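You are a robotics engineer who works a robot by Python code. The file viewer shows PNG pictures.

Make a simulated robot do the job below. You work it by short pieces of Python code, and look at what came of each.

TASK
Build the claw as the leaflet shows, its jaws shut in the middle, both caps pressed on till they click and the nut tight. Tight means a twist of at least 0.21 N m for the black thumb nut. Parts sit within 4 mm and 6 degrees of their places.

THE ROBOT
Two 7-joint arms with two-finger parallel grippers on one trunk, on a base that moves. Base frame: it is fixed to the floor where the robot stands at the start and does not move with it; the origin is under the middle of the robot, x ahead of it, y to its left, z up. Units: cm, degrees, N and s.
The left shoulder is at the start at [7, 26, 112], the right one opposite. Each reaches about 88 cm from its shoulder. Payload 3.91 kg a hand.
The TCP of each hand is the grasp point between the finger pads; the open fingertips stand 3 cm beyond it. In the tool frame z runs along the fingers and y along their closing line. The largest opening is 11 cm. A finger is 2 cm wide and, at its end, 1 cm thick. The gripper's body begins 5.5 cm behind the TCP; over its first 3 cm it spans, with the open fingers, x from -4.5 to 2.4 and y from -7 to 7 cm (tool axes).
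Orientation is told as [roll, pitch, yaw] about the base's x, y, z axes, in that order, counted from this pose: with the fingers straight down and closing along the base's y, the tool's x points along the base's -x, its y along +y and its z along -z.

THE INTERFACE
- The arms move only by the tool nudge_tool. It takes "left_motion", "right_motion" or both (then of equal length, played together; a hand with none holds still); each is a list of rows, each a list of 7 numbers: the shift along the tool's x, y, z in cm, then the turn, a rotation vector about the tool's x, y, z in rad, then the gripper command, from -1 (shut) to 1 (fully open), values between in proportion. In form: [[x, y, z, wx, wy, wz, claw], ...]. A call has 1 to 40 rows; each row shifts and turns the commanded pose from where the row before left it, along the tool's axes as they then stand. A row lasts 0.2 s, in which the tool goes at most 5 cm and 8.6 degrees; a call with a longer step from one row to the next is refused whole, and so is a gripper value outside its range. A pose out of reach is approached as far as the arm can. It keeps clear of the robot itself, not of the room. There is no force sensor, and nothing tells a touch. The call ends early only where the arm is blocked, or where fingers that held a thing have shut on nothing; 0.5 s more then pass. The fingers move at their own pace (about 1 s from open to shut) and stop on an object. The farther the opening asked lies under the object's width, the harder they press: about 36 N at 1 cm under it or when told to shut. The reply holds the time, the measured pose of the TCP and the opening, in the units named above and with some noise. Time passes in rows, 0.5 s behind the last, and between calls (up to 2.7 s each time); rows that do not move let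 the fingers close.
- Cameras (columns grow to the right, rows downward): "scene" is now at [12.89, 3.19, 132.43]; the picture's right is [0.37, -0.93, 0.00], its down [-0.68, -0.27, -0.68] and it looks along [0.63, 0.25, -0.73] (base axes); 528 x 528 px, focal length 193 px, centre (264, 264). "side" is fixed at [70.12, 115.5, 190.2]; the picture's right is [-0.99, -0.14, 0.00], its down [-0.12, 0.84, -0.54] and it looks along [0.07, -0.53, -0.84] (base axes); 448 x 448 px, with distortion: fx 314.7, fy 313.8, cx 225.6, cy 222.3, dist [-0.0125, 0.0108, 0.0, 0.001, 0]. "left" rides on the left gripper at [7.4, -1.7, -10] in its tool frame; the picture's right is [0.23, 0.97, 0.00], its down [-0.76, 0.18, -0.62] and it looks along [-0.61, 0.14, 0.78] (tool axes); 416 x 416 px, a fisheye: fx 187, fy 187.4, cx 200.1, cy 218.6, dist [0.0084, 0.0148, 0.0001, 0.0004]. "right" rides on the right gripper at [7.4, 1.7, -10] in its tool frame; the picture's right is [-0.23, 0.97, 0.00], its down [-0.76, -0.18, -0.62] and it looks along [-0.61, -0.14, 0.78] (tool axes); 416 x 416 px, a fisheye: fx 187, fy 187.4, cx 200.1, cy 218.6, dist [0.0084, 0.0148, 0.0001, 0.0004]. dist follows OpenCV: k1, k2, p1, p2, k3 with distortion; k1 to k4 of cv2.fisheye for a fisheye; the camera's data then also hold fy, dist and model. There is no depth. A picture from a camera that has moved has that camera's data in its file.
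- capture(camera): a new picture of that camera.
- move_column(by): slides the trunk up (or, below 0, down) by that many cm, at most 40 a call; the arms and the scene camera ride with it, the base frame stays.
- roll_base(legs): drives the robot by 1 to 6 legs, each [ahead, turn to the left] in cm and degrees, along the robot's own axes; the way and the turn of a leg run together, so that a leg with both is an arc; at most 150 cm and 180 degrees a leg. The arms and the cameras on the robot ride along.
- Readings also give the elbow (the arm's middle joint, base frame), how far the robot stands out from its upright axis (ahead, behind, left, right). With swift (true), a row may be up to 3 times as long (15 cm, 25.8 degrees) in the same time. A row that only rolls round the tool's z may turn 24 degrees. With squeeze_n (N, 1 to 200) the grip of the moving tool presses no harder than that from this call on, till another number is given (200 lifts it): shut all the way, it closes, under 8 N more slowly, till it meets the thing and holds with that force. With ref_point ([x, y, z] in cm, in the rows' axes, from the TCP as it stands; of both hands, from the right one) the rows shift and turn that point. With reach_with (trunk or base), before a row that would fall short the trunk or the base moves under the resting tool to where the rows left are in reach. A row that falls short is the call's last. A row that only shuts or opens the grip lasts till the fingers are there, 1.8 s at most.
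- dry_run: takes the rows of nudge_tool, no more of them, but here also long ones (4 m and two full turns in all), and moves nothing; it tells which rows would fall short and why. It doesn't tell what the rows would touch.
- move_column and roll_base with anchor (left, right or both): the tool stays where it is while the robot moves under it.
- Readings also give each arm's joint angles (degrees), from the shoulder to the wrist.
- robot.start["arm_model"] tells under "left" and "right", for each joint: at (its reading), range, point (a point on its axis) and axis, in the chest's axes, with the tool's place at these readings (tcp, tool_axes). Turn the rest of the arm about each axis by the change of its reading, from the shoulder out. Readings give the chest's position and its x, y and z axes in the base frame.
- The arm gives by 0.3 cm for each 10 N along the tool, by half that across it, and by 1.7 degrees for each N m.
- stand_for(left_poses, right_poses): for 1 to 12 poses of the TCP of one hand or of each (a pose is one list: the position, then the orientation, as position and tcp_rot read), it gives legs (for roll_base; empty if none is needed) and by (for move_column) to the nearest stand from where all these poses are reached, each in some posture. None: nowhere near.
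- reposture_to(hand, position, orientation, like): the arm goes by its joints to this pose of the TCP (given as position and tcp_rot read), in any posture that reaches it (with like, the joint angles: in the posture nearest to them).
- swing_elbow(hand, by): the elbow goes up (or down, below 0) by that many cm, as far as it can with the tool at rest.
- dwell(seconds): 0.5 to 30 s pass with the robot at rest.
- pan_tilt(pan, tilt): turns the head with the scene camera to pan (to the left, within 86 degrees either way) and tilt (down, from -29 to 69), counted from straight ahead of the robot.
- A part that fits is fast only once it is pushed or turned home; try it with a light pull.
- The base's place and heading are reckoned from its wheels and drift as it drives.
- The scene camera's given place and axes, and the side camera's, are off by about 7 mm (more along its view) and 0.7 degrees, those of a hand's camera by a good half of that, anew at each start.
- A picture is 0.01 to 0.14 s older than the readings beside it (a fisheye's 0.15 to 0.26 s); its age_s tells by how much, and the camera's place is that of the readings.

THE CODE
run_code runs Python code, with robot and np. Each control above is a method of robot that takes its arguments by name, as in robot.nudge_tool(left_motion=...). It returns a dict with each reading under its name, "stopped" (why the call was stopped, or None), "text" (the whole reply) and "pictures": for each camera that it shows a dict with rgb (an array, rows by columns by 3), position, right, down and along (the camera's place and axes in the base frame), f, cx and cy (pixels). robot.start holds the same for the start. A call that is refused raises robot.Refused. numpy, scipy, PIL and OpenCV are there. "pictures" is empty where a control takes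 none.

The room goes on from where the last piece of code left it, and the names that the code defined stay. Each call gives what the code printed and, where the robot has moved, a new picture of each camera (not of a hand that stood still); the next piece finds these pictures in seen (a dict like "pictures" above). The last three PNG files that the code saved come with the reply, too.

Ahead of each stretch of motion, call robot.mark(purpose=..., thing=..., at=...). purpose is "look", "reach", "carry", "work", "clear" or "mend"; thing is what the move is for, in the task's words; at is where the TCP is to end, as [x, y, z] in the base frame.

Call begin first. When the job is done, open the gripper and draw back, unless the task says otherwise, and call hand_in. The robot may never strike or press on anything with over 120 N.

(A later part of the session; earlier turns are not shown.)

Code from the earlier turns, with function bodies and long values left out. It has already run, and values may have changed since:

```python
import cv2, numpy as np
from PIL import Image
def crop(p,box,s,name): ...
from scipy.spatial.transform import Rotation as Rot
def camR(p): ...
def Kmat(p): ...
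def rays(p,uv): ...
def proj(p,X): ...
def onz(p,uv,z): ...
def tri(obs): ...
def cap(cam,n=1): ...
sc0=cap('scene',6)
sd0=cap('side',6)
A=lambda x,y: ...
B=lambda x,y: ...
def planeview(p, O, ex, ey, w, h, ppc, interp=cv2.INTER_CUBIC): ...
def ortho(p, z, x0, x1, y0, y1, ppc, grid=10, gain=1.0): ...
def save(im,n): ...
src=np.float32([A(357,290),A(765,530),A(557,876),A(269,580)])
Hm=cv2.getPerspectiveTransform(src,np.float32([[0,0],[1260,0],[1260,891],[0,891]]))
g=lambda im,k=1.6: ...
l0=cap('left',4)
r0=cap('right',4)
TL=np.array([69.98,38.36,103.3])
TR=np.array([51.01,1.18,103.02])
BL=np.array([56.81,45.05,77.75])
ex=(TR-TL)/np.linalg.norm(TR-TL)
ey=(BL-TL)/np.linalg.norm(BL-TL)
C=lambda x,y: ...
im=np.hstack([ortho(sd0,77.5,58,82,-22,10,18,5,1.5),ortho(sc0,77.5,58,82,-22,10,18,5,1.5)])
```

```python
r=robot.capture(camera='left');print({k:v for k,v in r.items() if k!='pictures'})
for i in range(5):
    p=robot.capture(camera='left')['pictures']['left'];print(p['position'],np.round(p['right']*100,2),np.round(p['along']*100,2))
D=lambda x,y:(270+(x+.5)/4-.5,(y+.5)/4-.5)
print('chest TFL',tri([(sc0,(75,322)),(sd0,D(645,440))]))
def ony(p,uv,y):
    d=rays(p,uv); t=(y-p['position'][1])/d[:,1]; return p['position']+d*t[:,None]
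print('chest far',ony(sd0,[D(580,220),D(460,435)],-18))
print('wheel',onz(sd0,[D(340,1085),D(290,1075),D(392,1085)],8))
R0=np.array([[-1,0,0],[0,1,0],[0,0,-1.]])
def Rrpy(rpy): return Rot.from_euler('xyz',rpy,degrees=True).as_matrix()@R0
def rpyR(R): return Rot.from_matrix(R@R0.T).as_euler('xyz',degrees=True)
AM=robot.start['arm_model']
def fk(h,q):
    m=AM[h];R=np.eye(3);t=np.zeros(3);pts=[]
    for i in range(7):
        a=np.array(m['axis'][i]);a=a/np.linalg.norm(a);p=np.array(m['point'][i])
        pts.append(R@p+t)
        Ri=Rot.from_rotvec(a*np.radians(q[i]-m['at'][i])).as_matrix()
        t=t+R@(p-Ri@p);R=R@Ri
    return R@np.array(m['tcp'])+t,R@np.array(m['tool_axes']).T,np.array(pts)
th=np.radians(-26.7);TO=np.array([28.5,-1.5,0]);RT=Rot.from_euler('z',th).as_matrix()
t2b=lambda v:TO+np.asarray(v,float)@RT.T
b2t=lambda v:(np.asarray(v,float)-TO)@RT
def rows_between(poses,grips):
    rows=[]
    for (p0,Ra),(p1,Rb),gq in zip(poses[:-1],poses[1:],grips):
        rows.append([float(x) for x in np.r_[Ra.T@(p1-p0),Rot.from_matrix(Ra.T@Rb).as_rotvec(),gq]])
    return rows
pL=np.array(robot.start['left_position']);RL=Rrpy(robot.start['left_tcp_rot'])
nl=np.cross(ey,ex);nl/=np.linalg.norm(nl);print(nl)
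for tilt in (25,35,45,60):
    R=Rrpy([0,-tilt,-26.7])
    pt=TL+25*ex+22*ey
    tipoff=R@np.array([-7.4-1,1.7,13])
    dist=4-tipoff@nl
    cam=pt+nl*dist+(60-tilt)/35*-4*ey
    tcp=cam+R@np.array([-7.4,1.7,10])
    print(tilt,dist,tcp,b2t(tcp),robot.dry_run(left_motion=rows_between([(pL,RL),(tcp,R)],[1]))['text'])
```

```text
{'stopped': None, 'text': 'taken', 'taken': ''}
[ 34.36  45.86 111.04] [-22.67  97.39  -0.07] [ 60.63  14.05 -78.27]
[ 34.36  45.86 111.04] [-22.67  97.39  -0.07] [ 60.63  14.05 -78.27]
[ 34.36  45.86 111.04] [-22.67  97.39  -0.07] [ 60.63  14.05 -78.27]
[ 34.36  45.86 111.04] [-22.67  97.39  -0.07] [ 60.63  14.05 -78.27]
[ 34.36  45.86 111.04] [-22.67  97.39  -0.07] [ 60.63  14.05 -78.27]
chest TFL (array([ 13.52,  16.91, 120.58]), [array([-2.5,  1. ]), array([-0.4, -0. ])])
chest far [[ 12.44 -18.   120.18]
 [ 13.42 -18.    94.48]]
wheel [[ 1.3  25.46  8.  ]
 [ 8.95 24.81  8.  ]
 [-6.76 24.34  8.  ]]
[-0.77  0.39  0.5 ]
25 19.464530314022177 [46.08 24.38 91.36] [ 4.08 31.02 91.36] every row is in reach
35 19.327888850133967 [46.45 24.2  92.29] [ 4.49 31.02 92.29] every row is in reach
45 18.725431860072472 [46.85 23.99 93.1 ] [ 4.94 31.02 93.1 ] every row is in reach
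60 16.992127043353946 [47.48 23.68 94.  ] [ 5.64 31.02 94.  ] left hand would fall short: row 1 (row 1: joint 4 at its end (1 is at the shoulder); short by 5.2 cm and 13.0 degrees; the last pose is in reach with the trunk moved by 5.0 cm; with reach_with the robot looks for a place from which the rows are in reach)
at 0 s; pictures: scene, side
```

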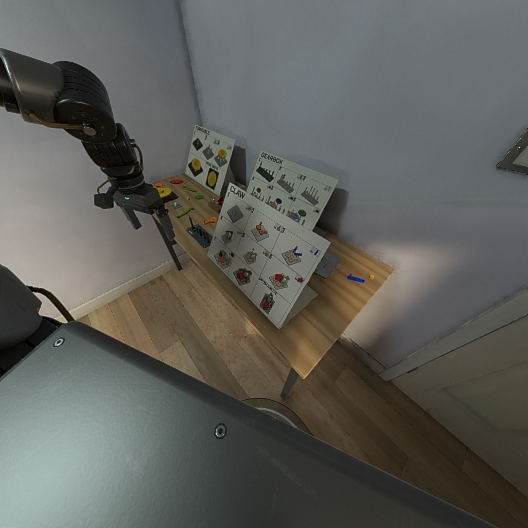

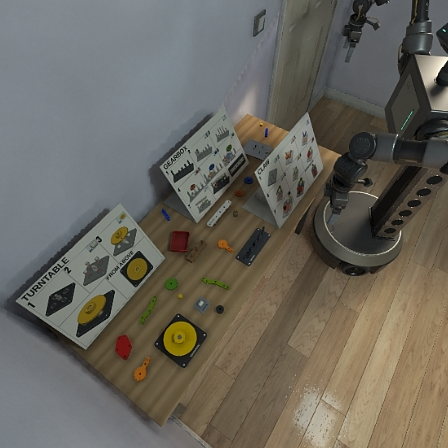

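```python
from scipy.spatial.transform import Slerp
CMD={h:(np.array(AM[h]['tcp'])+[0,0,112.0],R0.copy()) for h in ('left','right')}
GR={'left':1.0,'right':1.0}
LAST=dict(robot.start)
LOG=[]
w2g=lambda w:float(np.clip(w/11*2-1,-1,1))
def meas(h,r=None):
    r=r or LAST; return np.array(r[h+'_position']),Rrpy(r[h+'_tcp_rot'])
def path(h,wps,step=4.0,astep=7.5,rnd=3.0,n=None,ease=True):
    P=[CMD[h][0]]+[np.asarray(w[0],float) for w in wps];Rs=[CMD[h][1]]+[w[1] for w in wps]
    L=[max(np.linalg.norm(P[i+1]-P[i])/step,np.degrees(Rot.from_matrix(Rs[i].T@Rs[i+1]).magnitude())/astep,1e-4) for i in range(len(P)-1)]
    S=np.r_[0,np.cumsum(L)];sl=Slerp(S,Rot.from_matrix(Rs));P=np.array(P)
    lin=lambda s:np.array([np.interp(s,S,P[:,k]) for k in range(3)])
    def pos(s):
        for i in range(1,len(P)-1):
            d=min(rnd/step,L[i-1]/2,L[i]/2)
            if d>1e-3 and abs(s-S[i])<d:
                t=(s-S[i]+d)/(2*d);return (1-t)**2*lin(S[i]-d)+2*t*(1-t)*P[i]+t*t*lin(S[i]+d)
        return lin(s)
    if n is None: n=max(1,int(np.ceil(S[-1]+(1 if ease and S[-1]>1.5 else 0)-1e-6)))
    wts=np.ones(n)
    if ease and n>2: wts[0]=wts[-1]=.5
    ss=np.minimum(np.r_[0,np.cumsum(wts)]/wts.sum()*S[-1],S[-1])
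    return [(pos(s),sl(s).as_matrix()) for s in ss]
def show(r,hs):
    if r['stopped']: print('STOPPED',r['stopped'])
    known=set(robot.start.keys())
    for k in r:
        if k not in known: print('  *',k,r[k])
    for h in hs:
        p,R=meas(h,r);e=np.degrees(Rot.from_matrix(R@CMD[h][1].T).as_rotvec())
        print(h,'pos',p,'rot',r[h+'_tcp_rot'],'err',p-CMD[h][0],e,'w',r[h+'_grip_width'],'q',r[h+'_joint angles'],'elbowT',b2t(r[h+'_elbow']))
    print('t',r['clock'],'chest',r['chest position'],'base',r['robot x, y, heading'])
def go(left=None,right=None,wl=None,wr=None,dry=False,kw={},quiet=False,**opt):
    global LAST
    W={h:w for h,w in (('left',left),('right',right)) if w is not None}
    n=opt.pop('n',None) or max(len(path(h,w,**opt))-1 for h,w in W.items())
    ps={h:path(h,w,n=n,**opt) for h,w in W.items()}
    gs={h:(GR[h] if {'left':wl,'right':wr}[h] is None else w2g({'left':wl,'right':wr}[h])) for h in W}
    args={h+'_motion':rows_between(ps[h],[gs[h]]*n) for h in W}
    if dry: return n,robot.dry_run(**args)['text']
    r=robot.nudge_tool(**args,**kw);LAST=r
    for h in W:
        CMD[h]=ps[h][-1];GR[h]=gs[h]
    LOG.append(({h:(CMD[h][0].copy(),CMD[h][1].copy()) for h in CMD},{k:v for k,v in r.items() if k!='pictures'}))
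    if not quiet or r['stopped']: show(r,W)
    return r
SH={}
def shot(h,name,n=4):
    p=cap(h,n)
    if h in CMD:
        p['cmd']=(CMD[h][0].copy(),CMD[h][1].copy());p['meas']=meas(h);p['hand']=h;p['w']=LAST[h+'_grip_width']
    p['read']={k:v for k,v in LAST.items() if k not in('pictures','arm_model')}
    SH[name]=p;return p
def lookpose(a,tilt=35,v=19.5,dist=19.3):
    R=Rrpy([0,-tilt,-26.7]);cam=TL+a*ex+v*ey+nl*dist
    return cam+R@np.array([-7.4,1.7,10]),R
w=lookpose(16.5)
print(go(left=[w],wl=3,dry=True))
robot.mark(purpose='look',thing='claw leaflet',at=[float(x) for x in w[0]])
r=go(left=[w],wl=3)
print(r['text'],r['pictures'].keys())
p=shot('left','leaf1')
save(g(planeview(p,TL-2*ex-2*ey,ex,ey,46,34,30),1.2),'a.png')
```

```text
(7, 'every row is in reach')
  * left joints allow a turn about the tool's z of [290.0, -40.0]
left pos [50.12 31.72 92.05] rot [0.3, -34.9, -26.9] err [-0.05 -0.12  0.03] [ 0.26 -0.02 -0.03] w 2.98 q [-46.0, 127.0, 29.3, 129.8, -29.2, -16.1, 125.3] elbowT [-27.6   49.55 126.74]
t 1.9 chest [0.08, 0.04, 112.1] base [0.36, 0.17, 0.1]
clock: 1.9
left_position: [50.12, 31.72, 92.05]
left_tcp_rot: [0.3, -34.9, -26.9]
left_grip_width: 2.98
left_joint angles: [-46.0, 127.0, 29.3, 129.8, -29.2, -16.1, 125.3]
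left_elbow: [26.11, 55.17, 126.74]
right_position: [33.97, -36.65, 110.48]
right_tcp_rot: [0.0, 0.0, -0.1]
right_grip_width: 11.01
right_joint angles: [-6.9, 135.8, 31.2, 132.7, -65.6, 44.2, 158.9]
right_elbow: [12.89, -51.27, 139.94]
left joints allow a turn about the tool's z of: [290.0, -40.0]
trunk travel left (down, up): [-63.0, 31.0]
robot x, y, heading: [0.36, 0.17, 0.1]
stands out: [53.5, 28.4, 63.5, 59.2]
chest position: [0.08, 0.04, 112.1]
chest axes: [[1.0, 0.0001, 0.0001], [-0.0001, 1.0, 0.0], [-0.0001, 0.0, 1.0]]
head pan, tilt: [21.9, 47.3] dict_keys([])
at 2 s; pictures: scene, left, side, a.png
```

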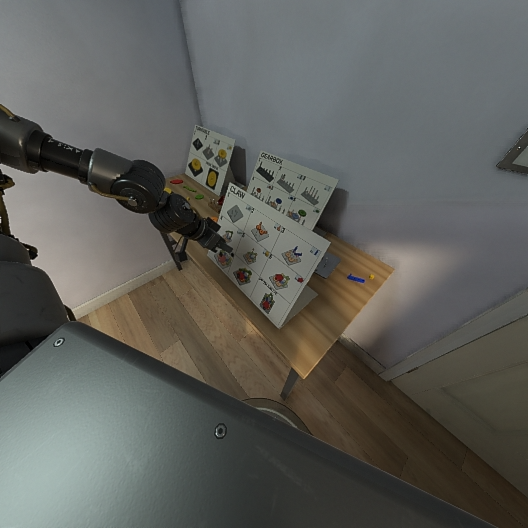

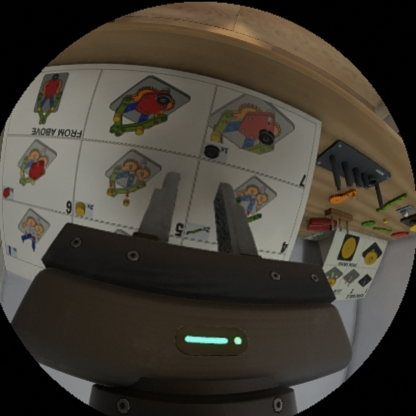

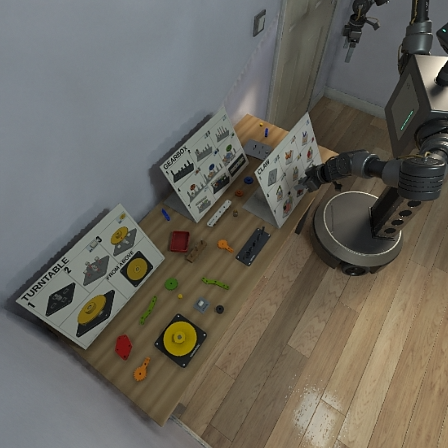

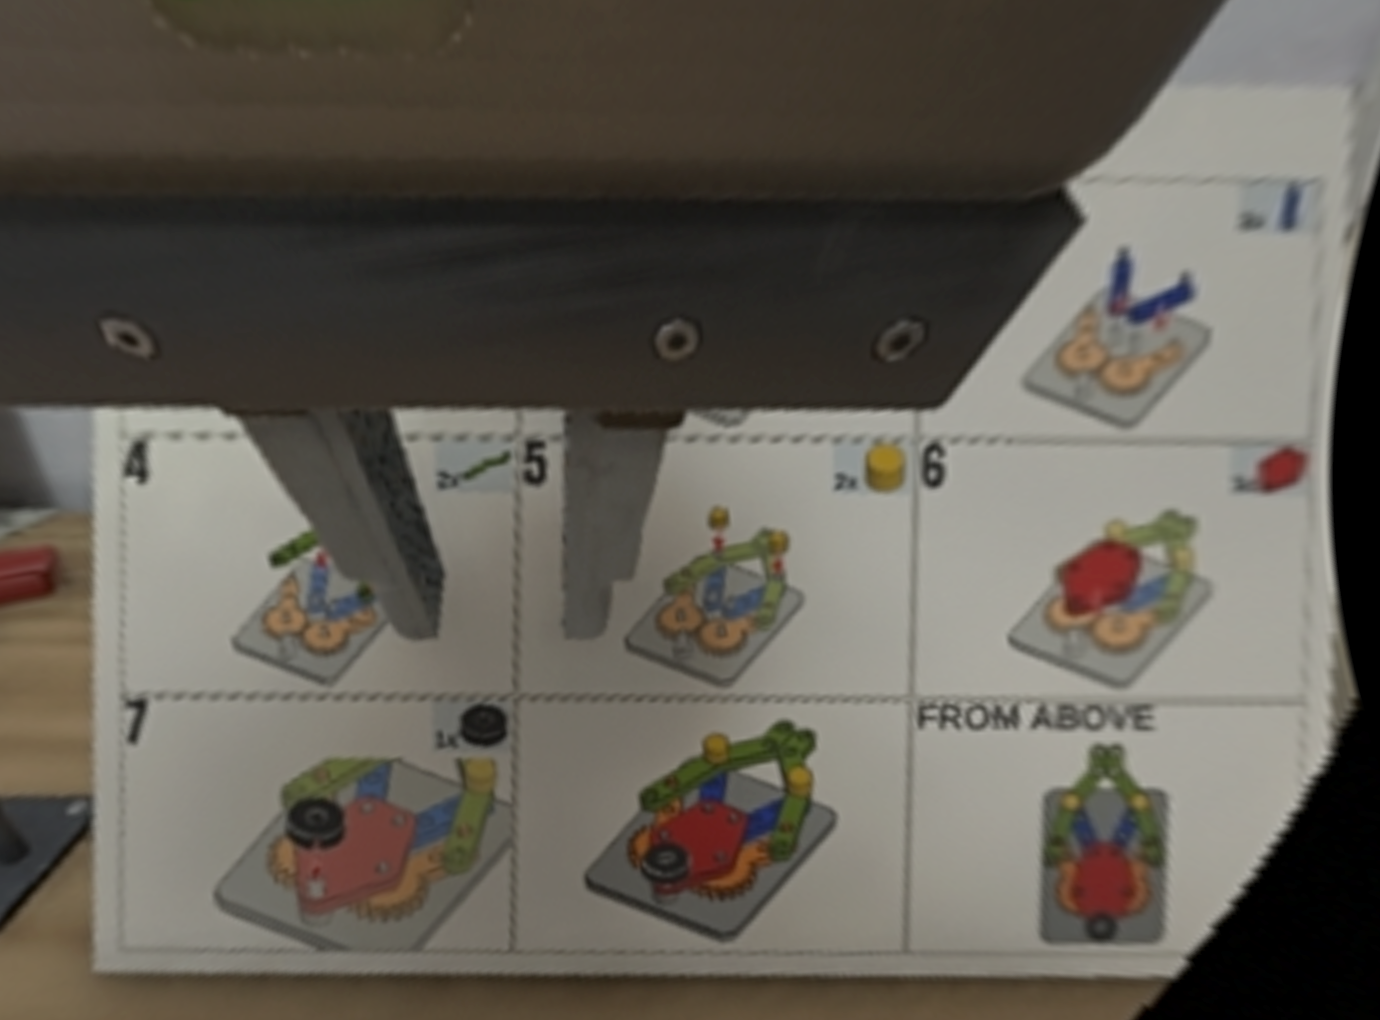

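```python
p=shot('left','leaf1',16)
def planeviewf(p,O,ex,ey,w,h,ppc,sharp=0.0,sig=1.0):
    q=dict(p);im=p['rgbf'].astype(np.float32)
    if sharp: im=im+sharp*(im-cv2.GaussianBlur(im,(0,0),sig))
    q['rgb']=im
    return planeview(q,O,ex,ey,w,h,ppc,cv2.INTER_LANCZOS4)
def cell(p,x0,y0,x1,y1,k=3.5):
    O=TL+(x0/30-2)*ex+(y0/30-2)*ey
    im=planeviewf(p,O,ex,ey,(x1-x0)/30,(y1-y0)/30,30*k,1.0)
    return g(np.clip(im*1.4,0,255),1.3)
save(cell(p,200,695,860,960,2.4),'a.png')
save(np.hstack([cell(p,1010,720,1200,960,4),cell(p,610,480,820,720,4)]),'b.png')
save(np.hstack([cell(p,1010,220,1220,440,3),cell(p,1000,480,1220,700,3)]),'c.png')
```

```text
at 2 s; pictures: a.png, b.png, c.png
```

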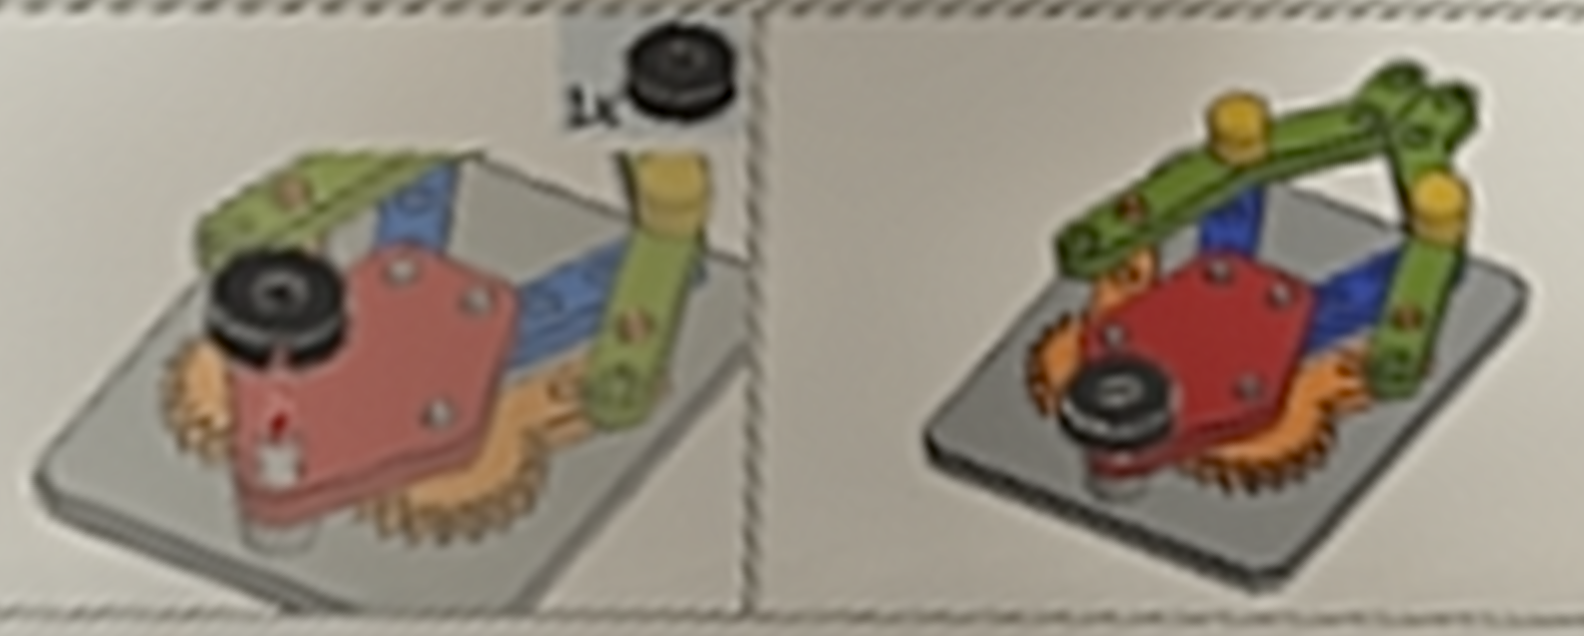

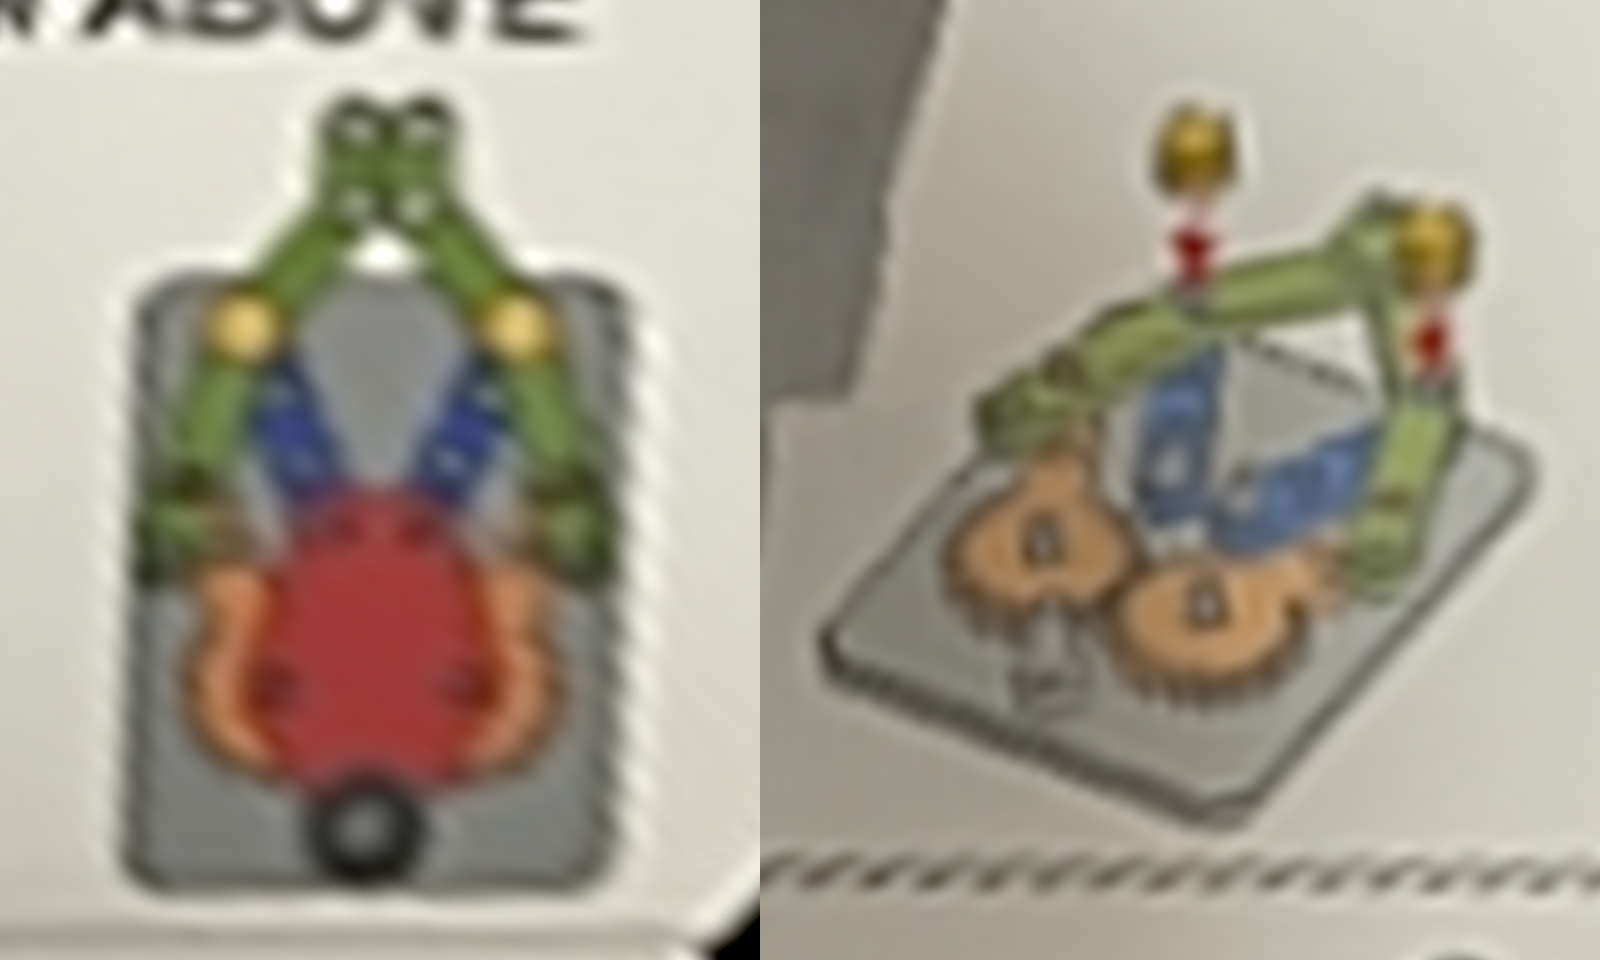

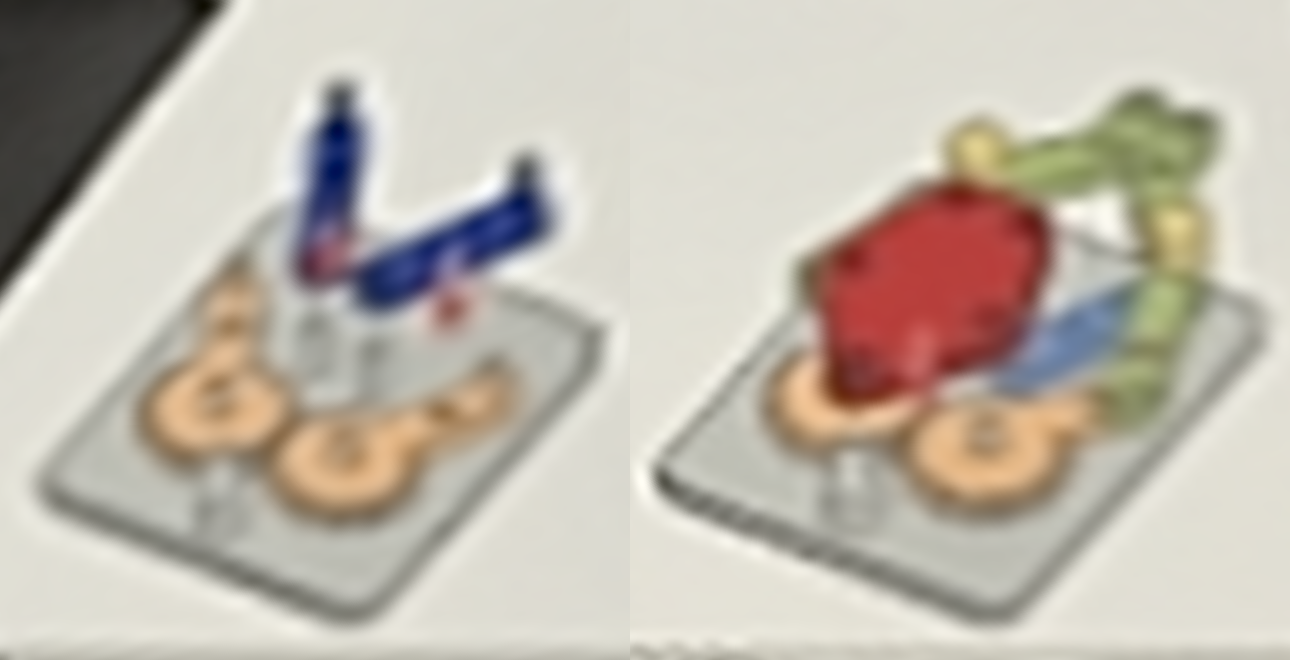

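```python
def simlegs(s,legs):
    x,y,a=s;out=[]
    for d,t in legs:
        for i in range(50):
            a+=t/100;x+=d/50*np.cos(np.radians(a));y+=d/50*np.sin(np.radians(a));a+=t/100;out.append((x,y,a))
    return np.array(out)
legs=[[0,87],[41,-39],[33,-45]]
o=simlegs(LAST['robot x, y, heading'],legs)
print(b2t([o[-1,0],o[-1,1],0]),o[-1,2]+26.7,'min leg dist',np.hypot(o[:,0]-34.5,o[:,1]+1.5).min())
def chestT(r):
    Rc=np.array(r['chest axes']).T
    return np.array(r['chest position']),np.degrees(np.arctan2(Rc[1,0]-Rc[0,1],Rc[0,0]+Rc[1,1]))
def Rz(a): return Rot.from_euler('z',a,degrees=True).as_matrix()
def ride(fn,**k):
    global LAST
    c0,a0=chestT(LAST);r=fn(**k);LAST=r;c1,a1=chestT(r);Q=Rz(a1-a0)
    for h in CMD: CMD[h]=(c1+Q@(CMD[h][0]-c0),Q@CMD[h][1])
    LOG.append(({h:(CMD[h][0].copy(),CMD[h][1].copy()) for h in CMD},{k:v for k,v in r.items() if k!='pictures'}))
    show(r,CMD);print(r['chest axes'],a1,'T',b2t(c1),a1+26.7);return r
end=np.array([o[-1,0],o[-1,1],8])+Rz(o[-1,2])@CMD['left'][0]
robot.mark(purpose='reach',thing='orange gear arms',at=[float(x) for x in end])
r=ride(robot.move_column,by=8)
r=ride(robot.roll_base,legs=legs)
```

```text
[-9.24 54.39  0.  ] 29.799999999999915 min leg dist 34.18082064550236
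left pos [50.37 31.78 99.95] rot [0.2, -34.9, -26.9] err [0.21 0.01 0.11] [ 0.19  0.02 -0.08] w 2.98 q [-46.4, 126.6, 29.8, 129.7, -29.6, -16.1, 125.1] elbowT [-27.84  49.75 134.08]
right pos [ 33.97 -36.65 118.47] rot [0.0, 0.0, -0.2] err [0.01 0.08 0.14] [ 0.    0.   -0.19] w 11.01 q [-6.8, 135.8, 31.0, 132.8, -65.5, 44.1, 158.9] elbowT [  8.56 -51.41 147.81]
t 3.5 chest [0.07, -0.02, 119.92] base [0.36, 0.17, 0.1]
[[1.0, 0.0, -0.0006], [0.0, 1.0, 0.0], [0.0006, 0.0, 1.0]] 0.0 T [-26.06 -11.45 119.92] 26.7
left pos [ 92.24  83.99 100.  ] rot [0.1, -34.9, -23.8] err [ 0.1  -0.03  0.13] [0.12 0.06 0.03] w 2.98 q [-46.3, 126.6, 29.8, 129.7, -29.6, -16.0, 125.1] elbowT [-14.39 113.48 134.8 ]
right pos [ 79.51  14.78 118.5 ] rot [0.0, -0.1, 2.9] err [0.05 0.   0.14] [ 0.01 -0.1  -0.02] w 11.01 q [-6.7, 135.9, 31.0, 132.8, -65.5, 44.2, 158.9] elbowT [ 27.32  14.47 147.69]
t 12.5 chest [43.74, 49.71, 119.95] base [43.85, 49.62, 2.9]
[[0.9987, 0.0511, 0.0003], [-0.0511, 0.9987, -0.0003], [-0.0003, 0.0003, 1.0]] 2.929071113433511 T [ -9.39  52.6  119.95] 29.62907111343351
at 12 s; pictures: scene, right, left, side
```

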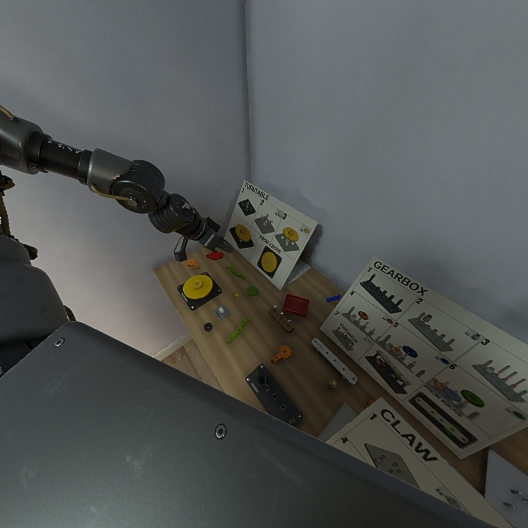

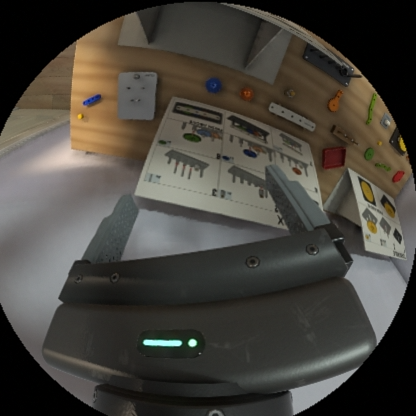

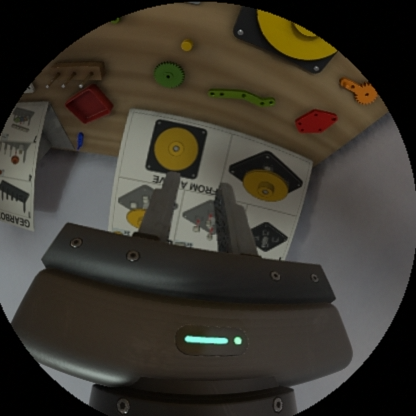

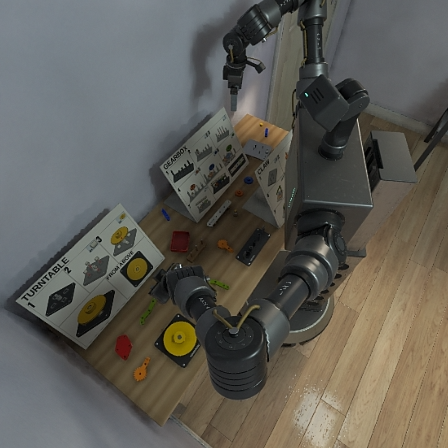

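```python
r1=shot('right','r1',8);l1=shot('left','l1',8);sc1=shot('scene','sc1',8);sd1=shot('side','sd1',4)
def orthoT(p,z,n0,n1,u0,u1,ppc,grid=5,gam=1.5,sharp=0.0,gain=1.0):
    im=planeviewf(p,t2b([n1,u1,z]),-RT[:,1],-RT[:,0],u1-u0,n1-n0,ppc,sharp)
    im=np.ascontiguousarray(g(np.clip(im*gain,0,255),gam))
    if grid:
        for x in np.arange(np.ceil(n0/grid)*grid,n1+1e-6,grid):
            r=int((n1-x)*ppc);cv2.putText(im,'%g'%x,(2,r-2),0,.4,(0,255,255),1)
            for y in np.arange(np.ceil(u0/grid)*grid,u1+1e-6,grid):
                cv2.drawMarker(im,(int((u1-y)*ppc),r),(0,255,255),cv2.MARKER_CROSS,5,1)
        for y in np.arange(np.ceil(u0/grid)*grid,u1+1e-6,grid):
            cv2.putText(im,'%g'%y,(int((u1-y)*ppc)+2,12),0,.4,(0,255,255),1)
    return im
save(orthoT(r1,77,0,60,-5,95,14),'a.png')
save(orthoT(l1,77,0,60,60,145,14),'b.png')
save(orthoT(sc1,77,-3,60,10,145,11),'c.png')
```

```text
at 12 s; pictures: a.png, b.png, c.png
```

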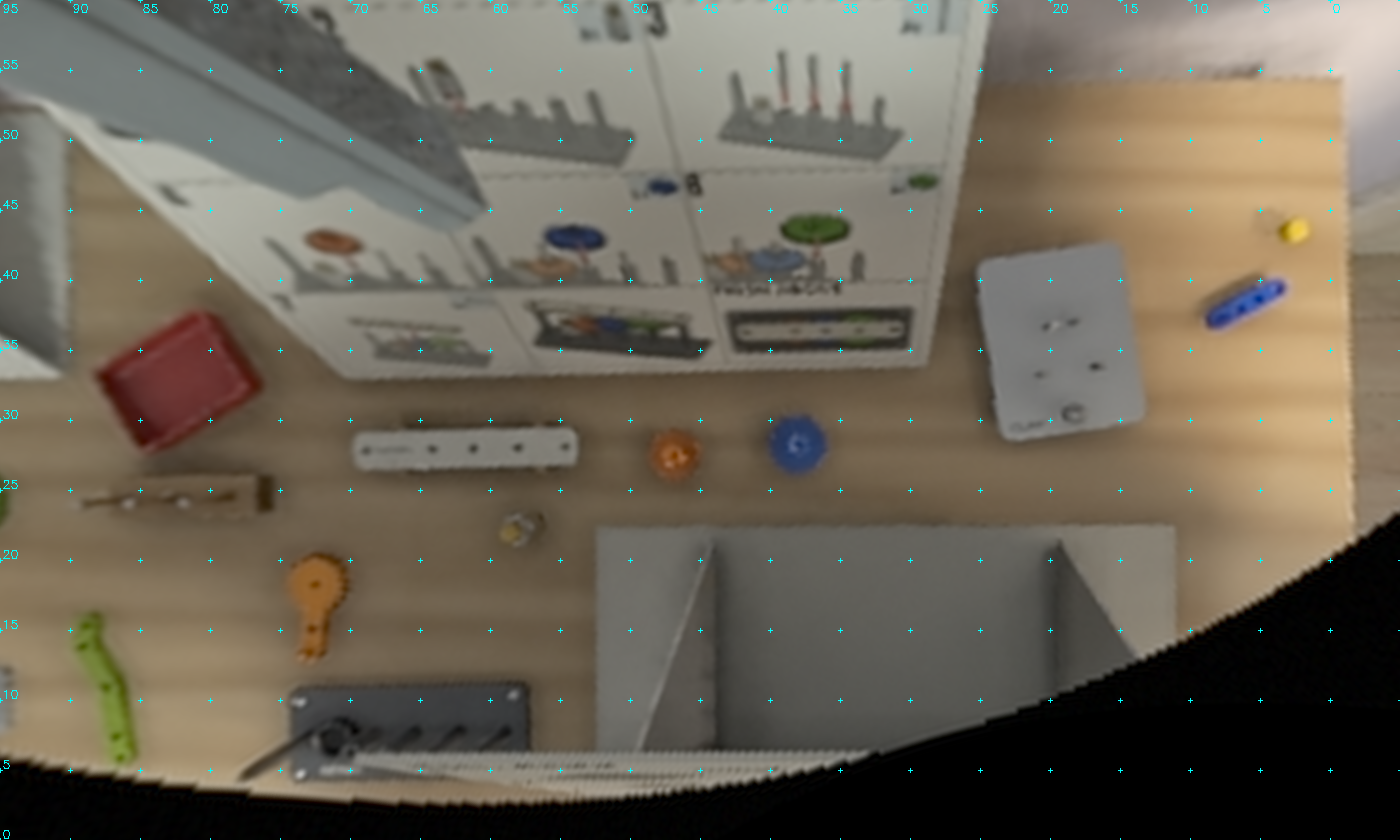

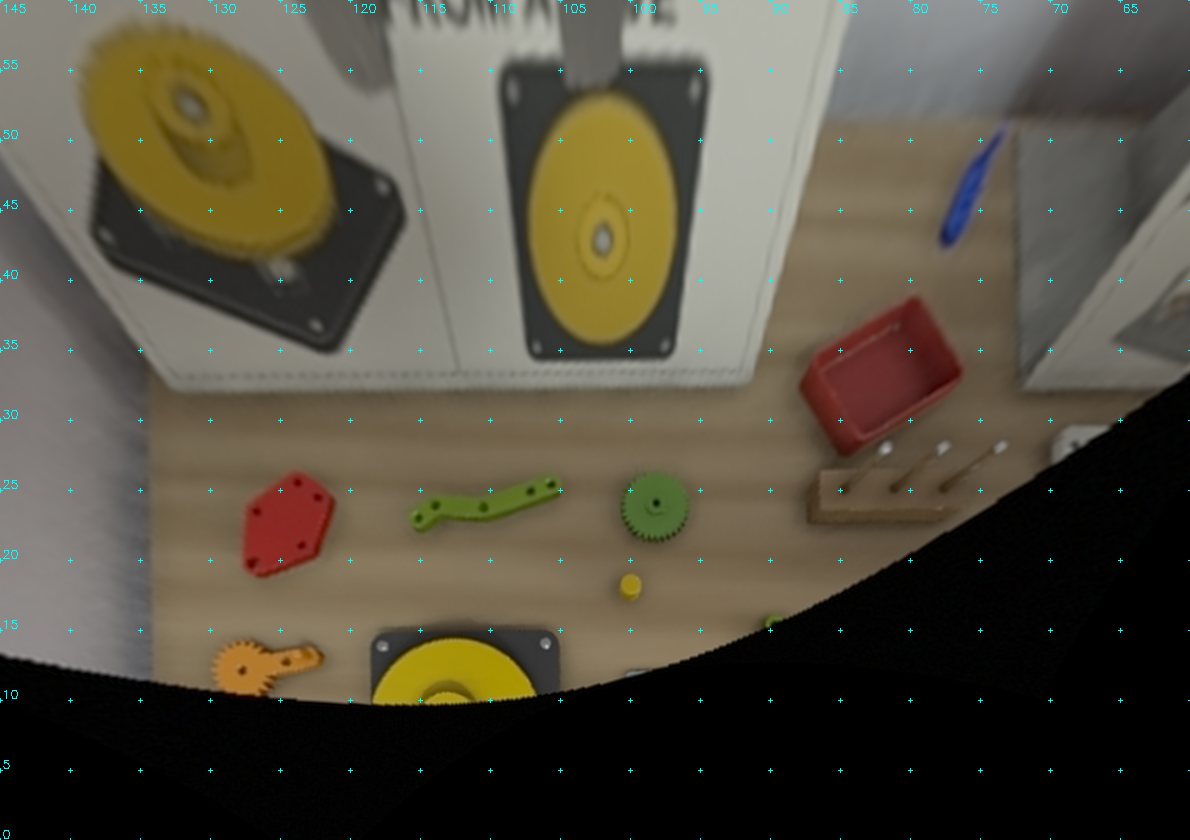

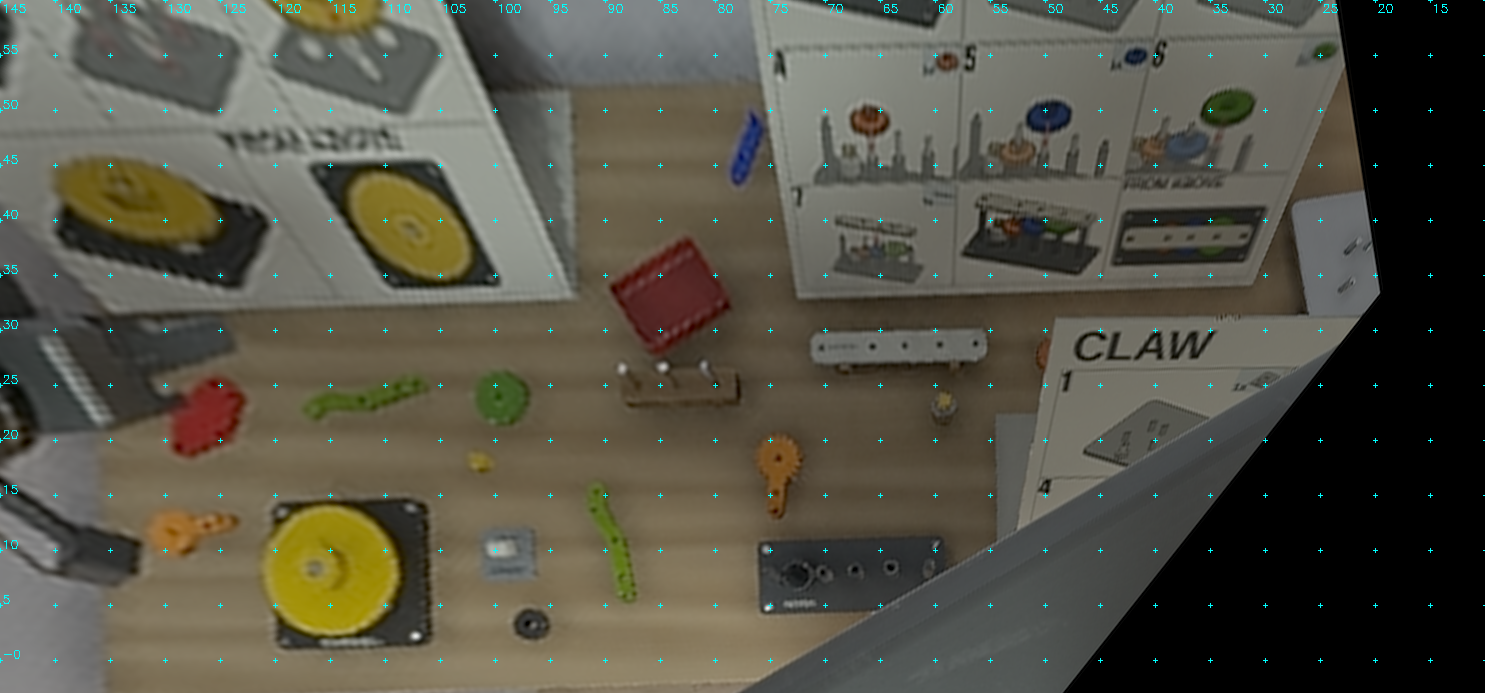

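```python
l0['meas']=meas('left',robot.start);l0['hand']='left';l0['w']=11.0;l0['read']=robot.start
r0['meas']=meas('right',robot.start);r0['hand']='right';r0['w']=11.0;r0['read']=robot.start
SH['l0']=l0;SH['r0']=r0
NOM={}
for h,ks in (('left',['l0','leaf1','l1']),('right',['r0','r1'])):
    ts=[];Rs=[]
    for k in ks:
        p=SH[k];pp,R=p['meas'];ts.append(R.T@(p['position']-pp));Rs.append(R.T@camR(p));print(h,ts[-1],np.round(Rs[-1].T.ravel()*100,2))
    NOM[h]=(np.mean(ts,0),Rot.from_matrix(Rs).mean().as_matrix())
CAL={h:np.zeros(6) for h in NOM}
def mkcam(p,pos,R):
    q=dict(p);q['position']=np.asarray(pos,float);q['right'],q['down'],q['along']=R.T;return q
def toolcam(p,cal=None):
    h=p['hand'];c=CAL[h] if cal is None else cal
    return mkcam(p,NOM[h][0]+c[:3],Rot.from_rotvec(np.radians(c[3:])).as_matrix()@NOM[h][1])
def zoom(p,box,s,gam=1.4,sharp=0.0,gain=1.0):
    x0,y0,x1,y1=box;im=p['rgbf'].astype(np.float32)
    if sharp: im=im+sharp*(im-cv2.GaussianBlur(im,(0,0),1.0))
    return np.ascontiguousarray(g(np.clip(cv2.resize(im[y0:y1,x0:x1],None,fx=s,fy=s,interpolation=cv2.INTER_CUBIC)*gain,0,255),gam))
def draw(im,box,s,uv,col=(255,0,0),closed=True,dots=False):
    q=((np.asarray(uv)-box[:2]+.5)*s-.5)
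    if dots:
        for x in q: cv2.circle(im,tuple(int(round(v*16)) for v in x),20,col,-1,cv2.LINE_AA,4)
    else: cv2.polylines(im,[np.round(q*16).astype(np.int32)],closed,col,1,cv2.LINE_AA,4)
def fingerview(p,box,s=7):
    im=zoom(p,box,s);c=toolcam(p)
    for sg in (-1,1):
        y=sg*p['w']/2
        draw(im,box,s,proj(c,[[1,y,-3],[1,y,0],[1,y,3],[-1,y,3],[-1,y,0],[-1,y,-3]]))
        draw(im,box,s,proj(c,[[1,y,3],[1,y+sg,3],[-1,y+sg,3],[-1,y,3]]),(0,255,0),False)
    return im
save(np.hstack([fingerview(l0,(60,150,150,270)),fingerview(l0,(240,150,330,270))]),'a.png')
save(fingerview(SH['leaf1'],(125,155,275,265),9),'b.png')
save(np.hstack([fingerview(r1,(70,150,160,270)),fingerview(r0,(250,150,340,270))]),'c.png')
```

```text
left [  7.34  -1.65 -10.04] [ 22.5   97.44   0.11 -76.14  17.66 -62.37 -60.79  13.95  78.16]
left [  7.33  -1.77 -10.  ] [ 22.81  97.36  -0.01 -76.08  17.82 -62.41 -60.76  14.24  78.14]
left [  7.36  -1.75 -10.11] [ 22.4   97.46  -0.16 -76.23  17.42 -62.33 -60.72  14.08  78.2 ]
right [ 7.17  1.72 -9.92] [-22.57  97.42  -0.08 -76.21 -17.71 -62.28 -60.69 -13.99  78.24]
right [ 7.41  1.82 -9.9 ] [-22.68  97.39   0.01 -76.22 -17.74 -62.26 -60.63 -14.13  78.26]
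at 12 s; pictures: a.png, b.png, c.png
```

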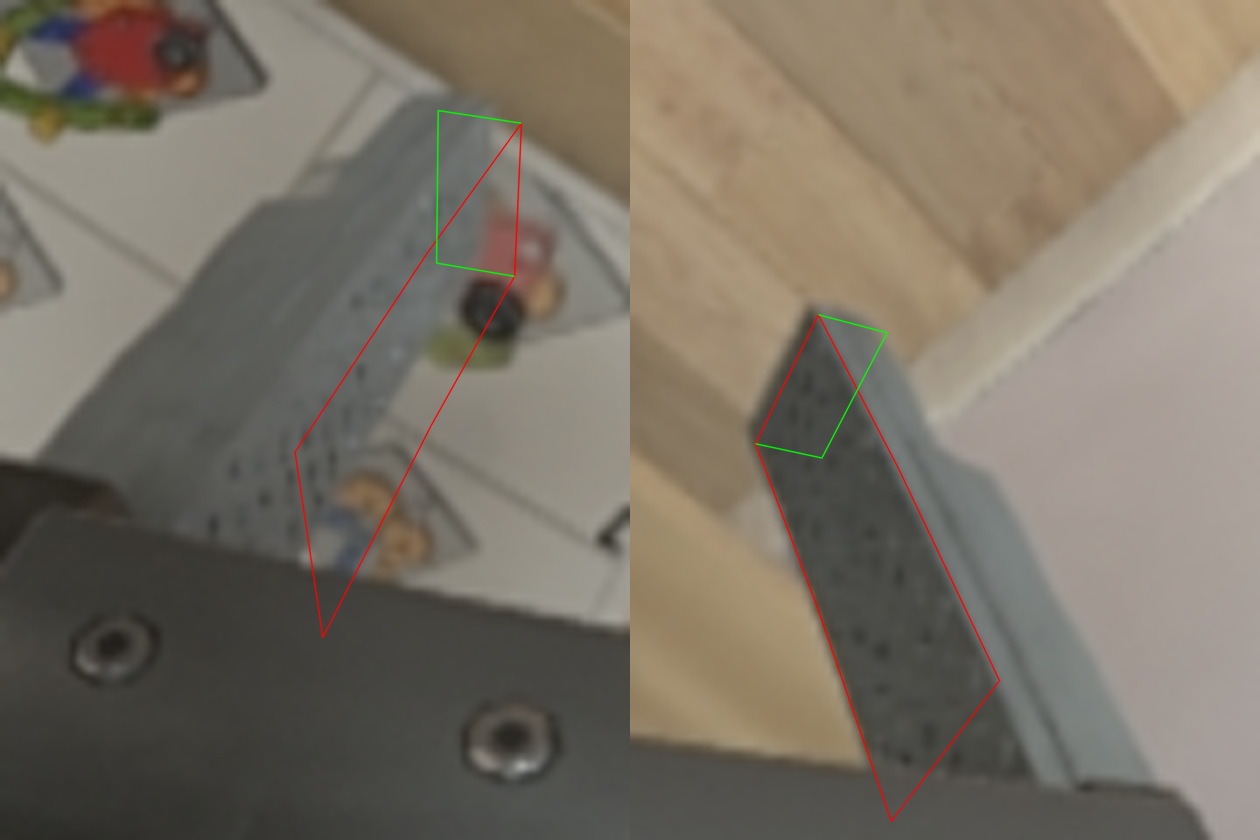

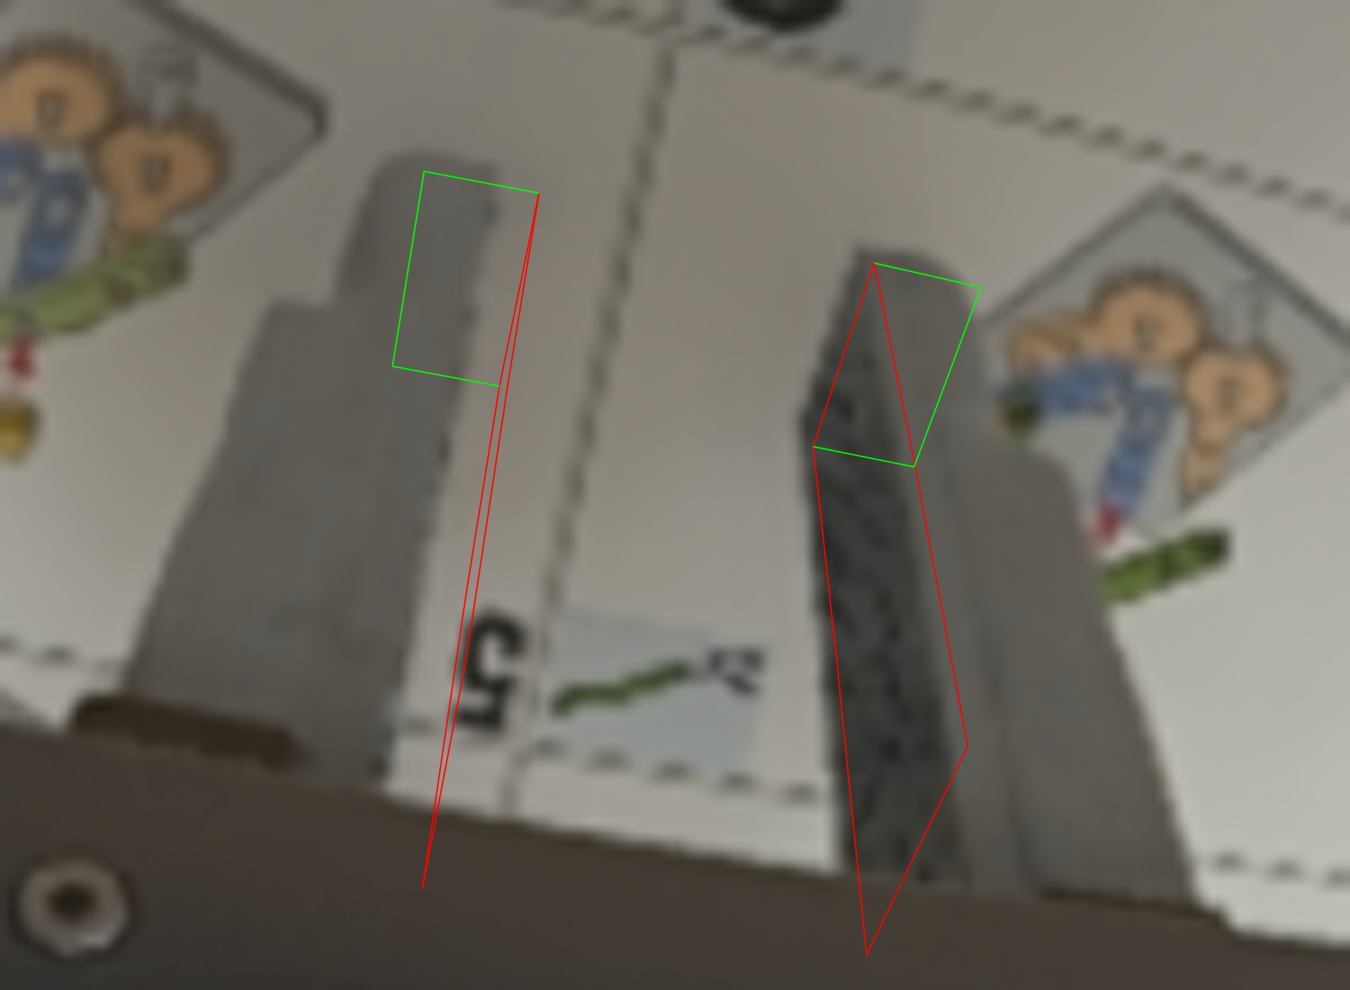

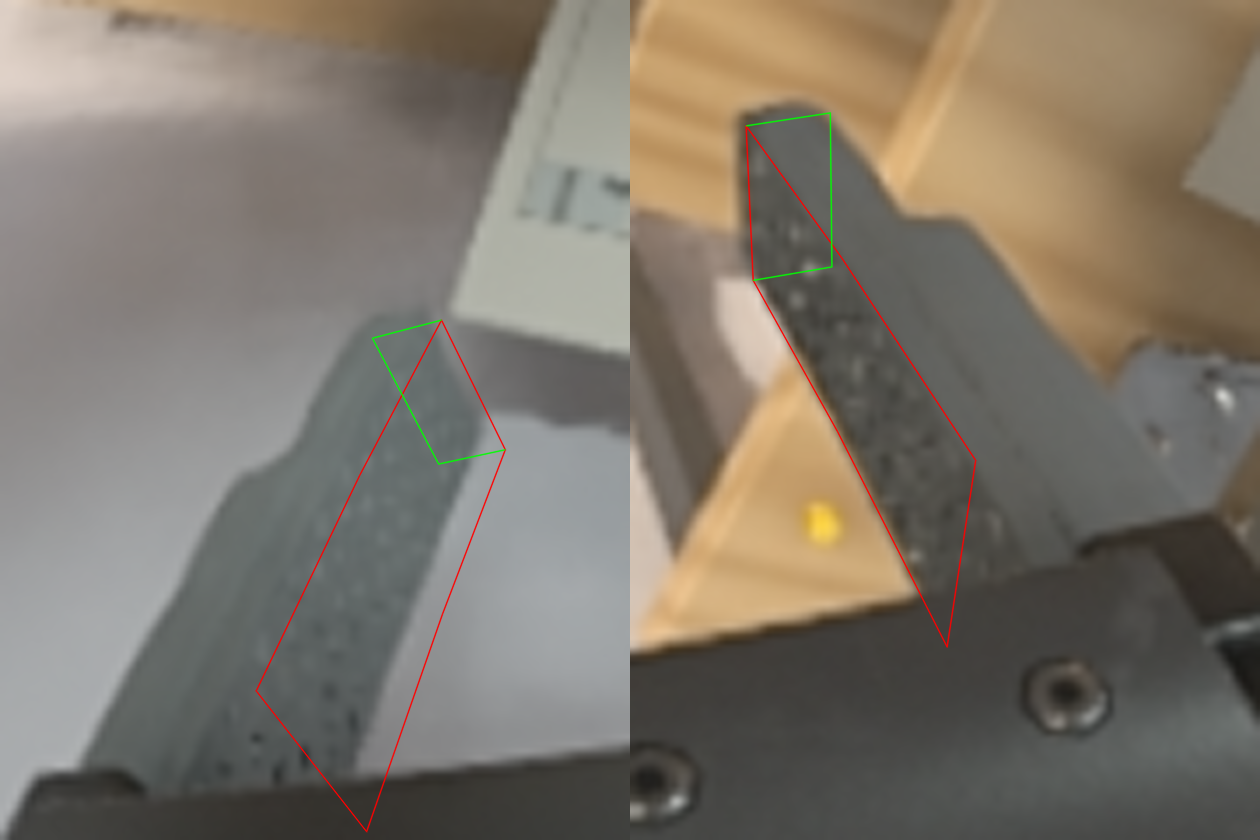

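```python
scr={'left':[C(190,606),C(332,639),C(688,689),C(787,694),C(307,1014),C(694,1011)],'right':[C(196,698),C(287,694),C(632,655),C(781,622)]}
ims=[]
for h,p in (('left',l0),('right',r0)):
    row=[]
    for uv in scr[h]:
        x,y=int(round(uv[0])),int(round(uv[1]));y=min(y,405);box=(x-10,y-10,x+11,y+11)
        im=zoom(p,box,11,1.6);draw(im,box,11,[uv],dots=True);row.append(im)
    while len(row)<6: row.append(row[0]*0)
    ims.append(np.hstack(row))
save(np.vstack(ims),'a.png')
ims=[]
for p in (l0,r0):
    c=toolcam(p);ims.append(g(np.clip(planeviewf(c,[2.4,-9,-4.5],[0,1,0],[0,0,-1],18,9,60),0,255),1.5))
save(np.vstack(ims),'b.png')
```

```text
at 12 s; pictures: a.png, b.png
```

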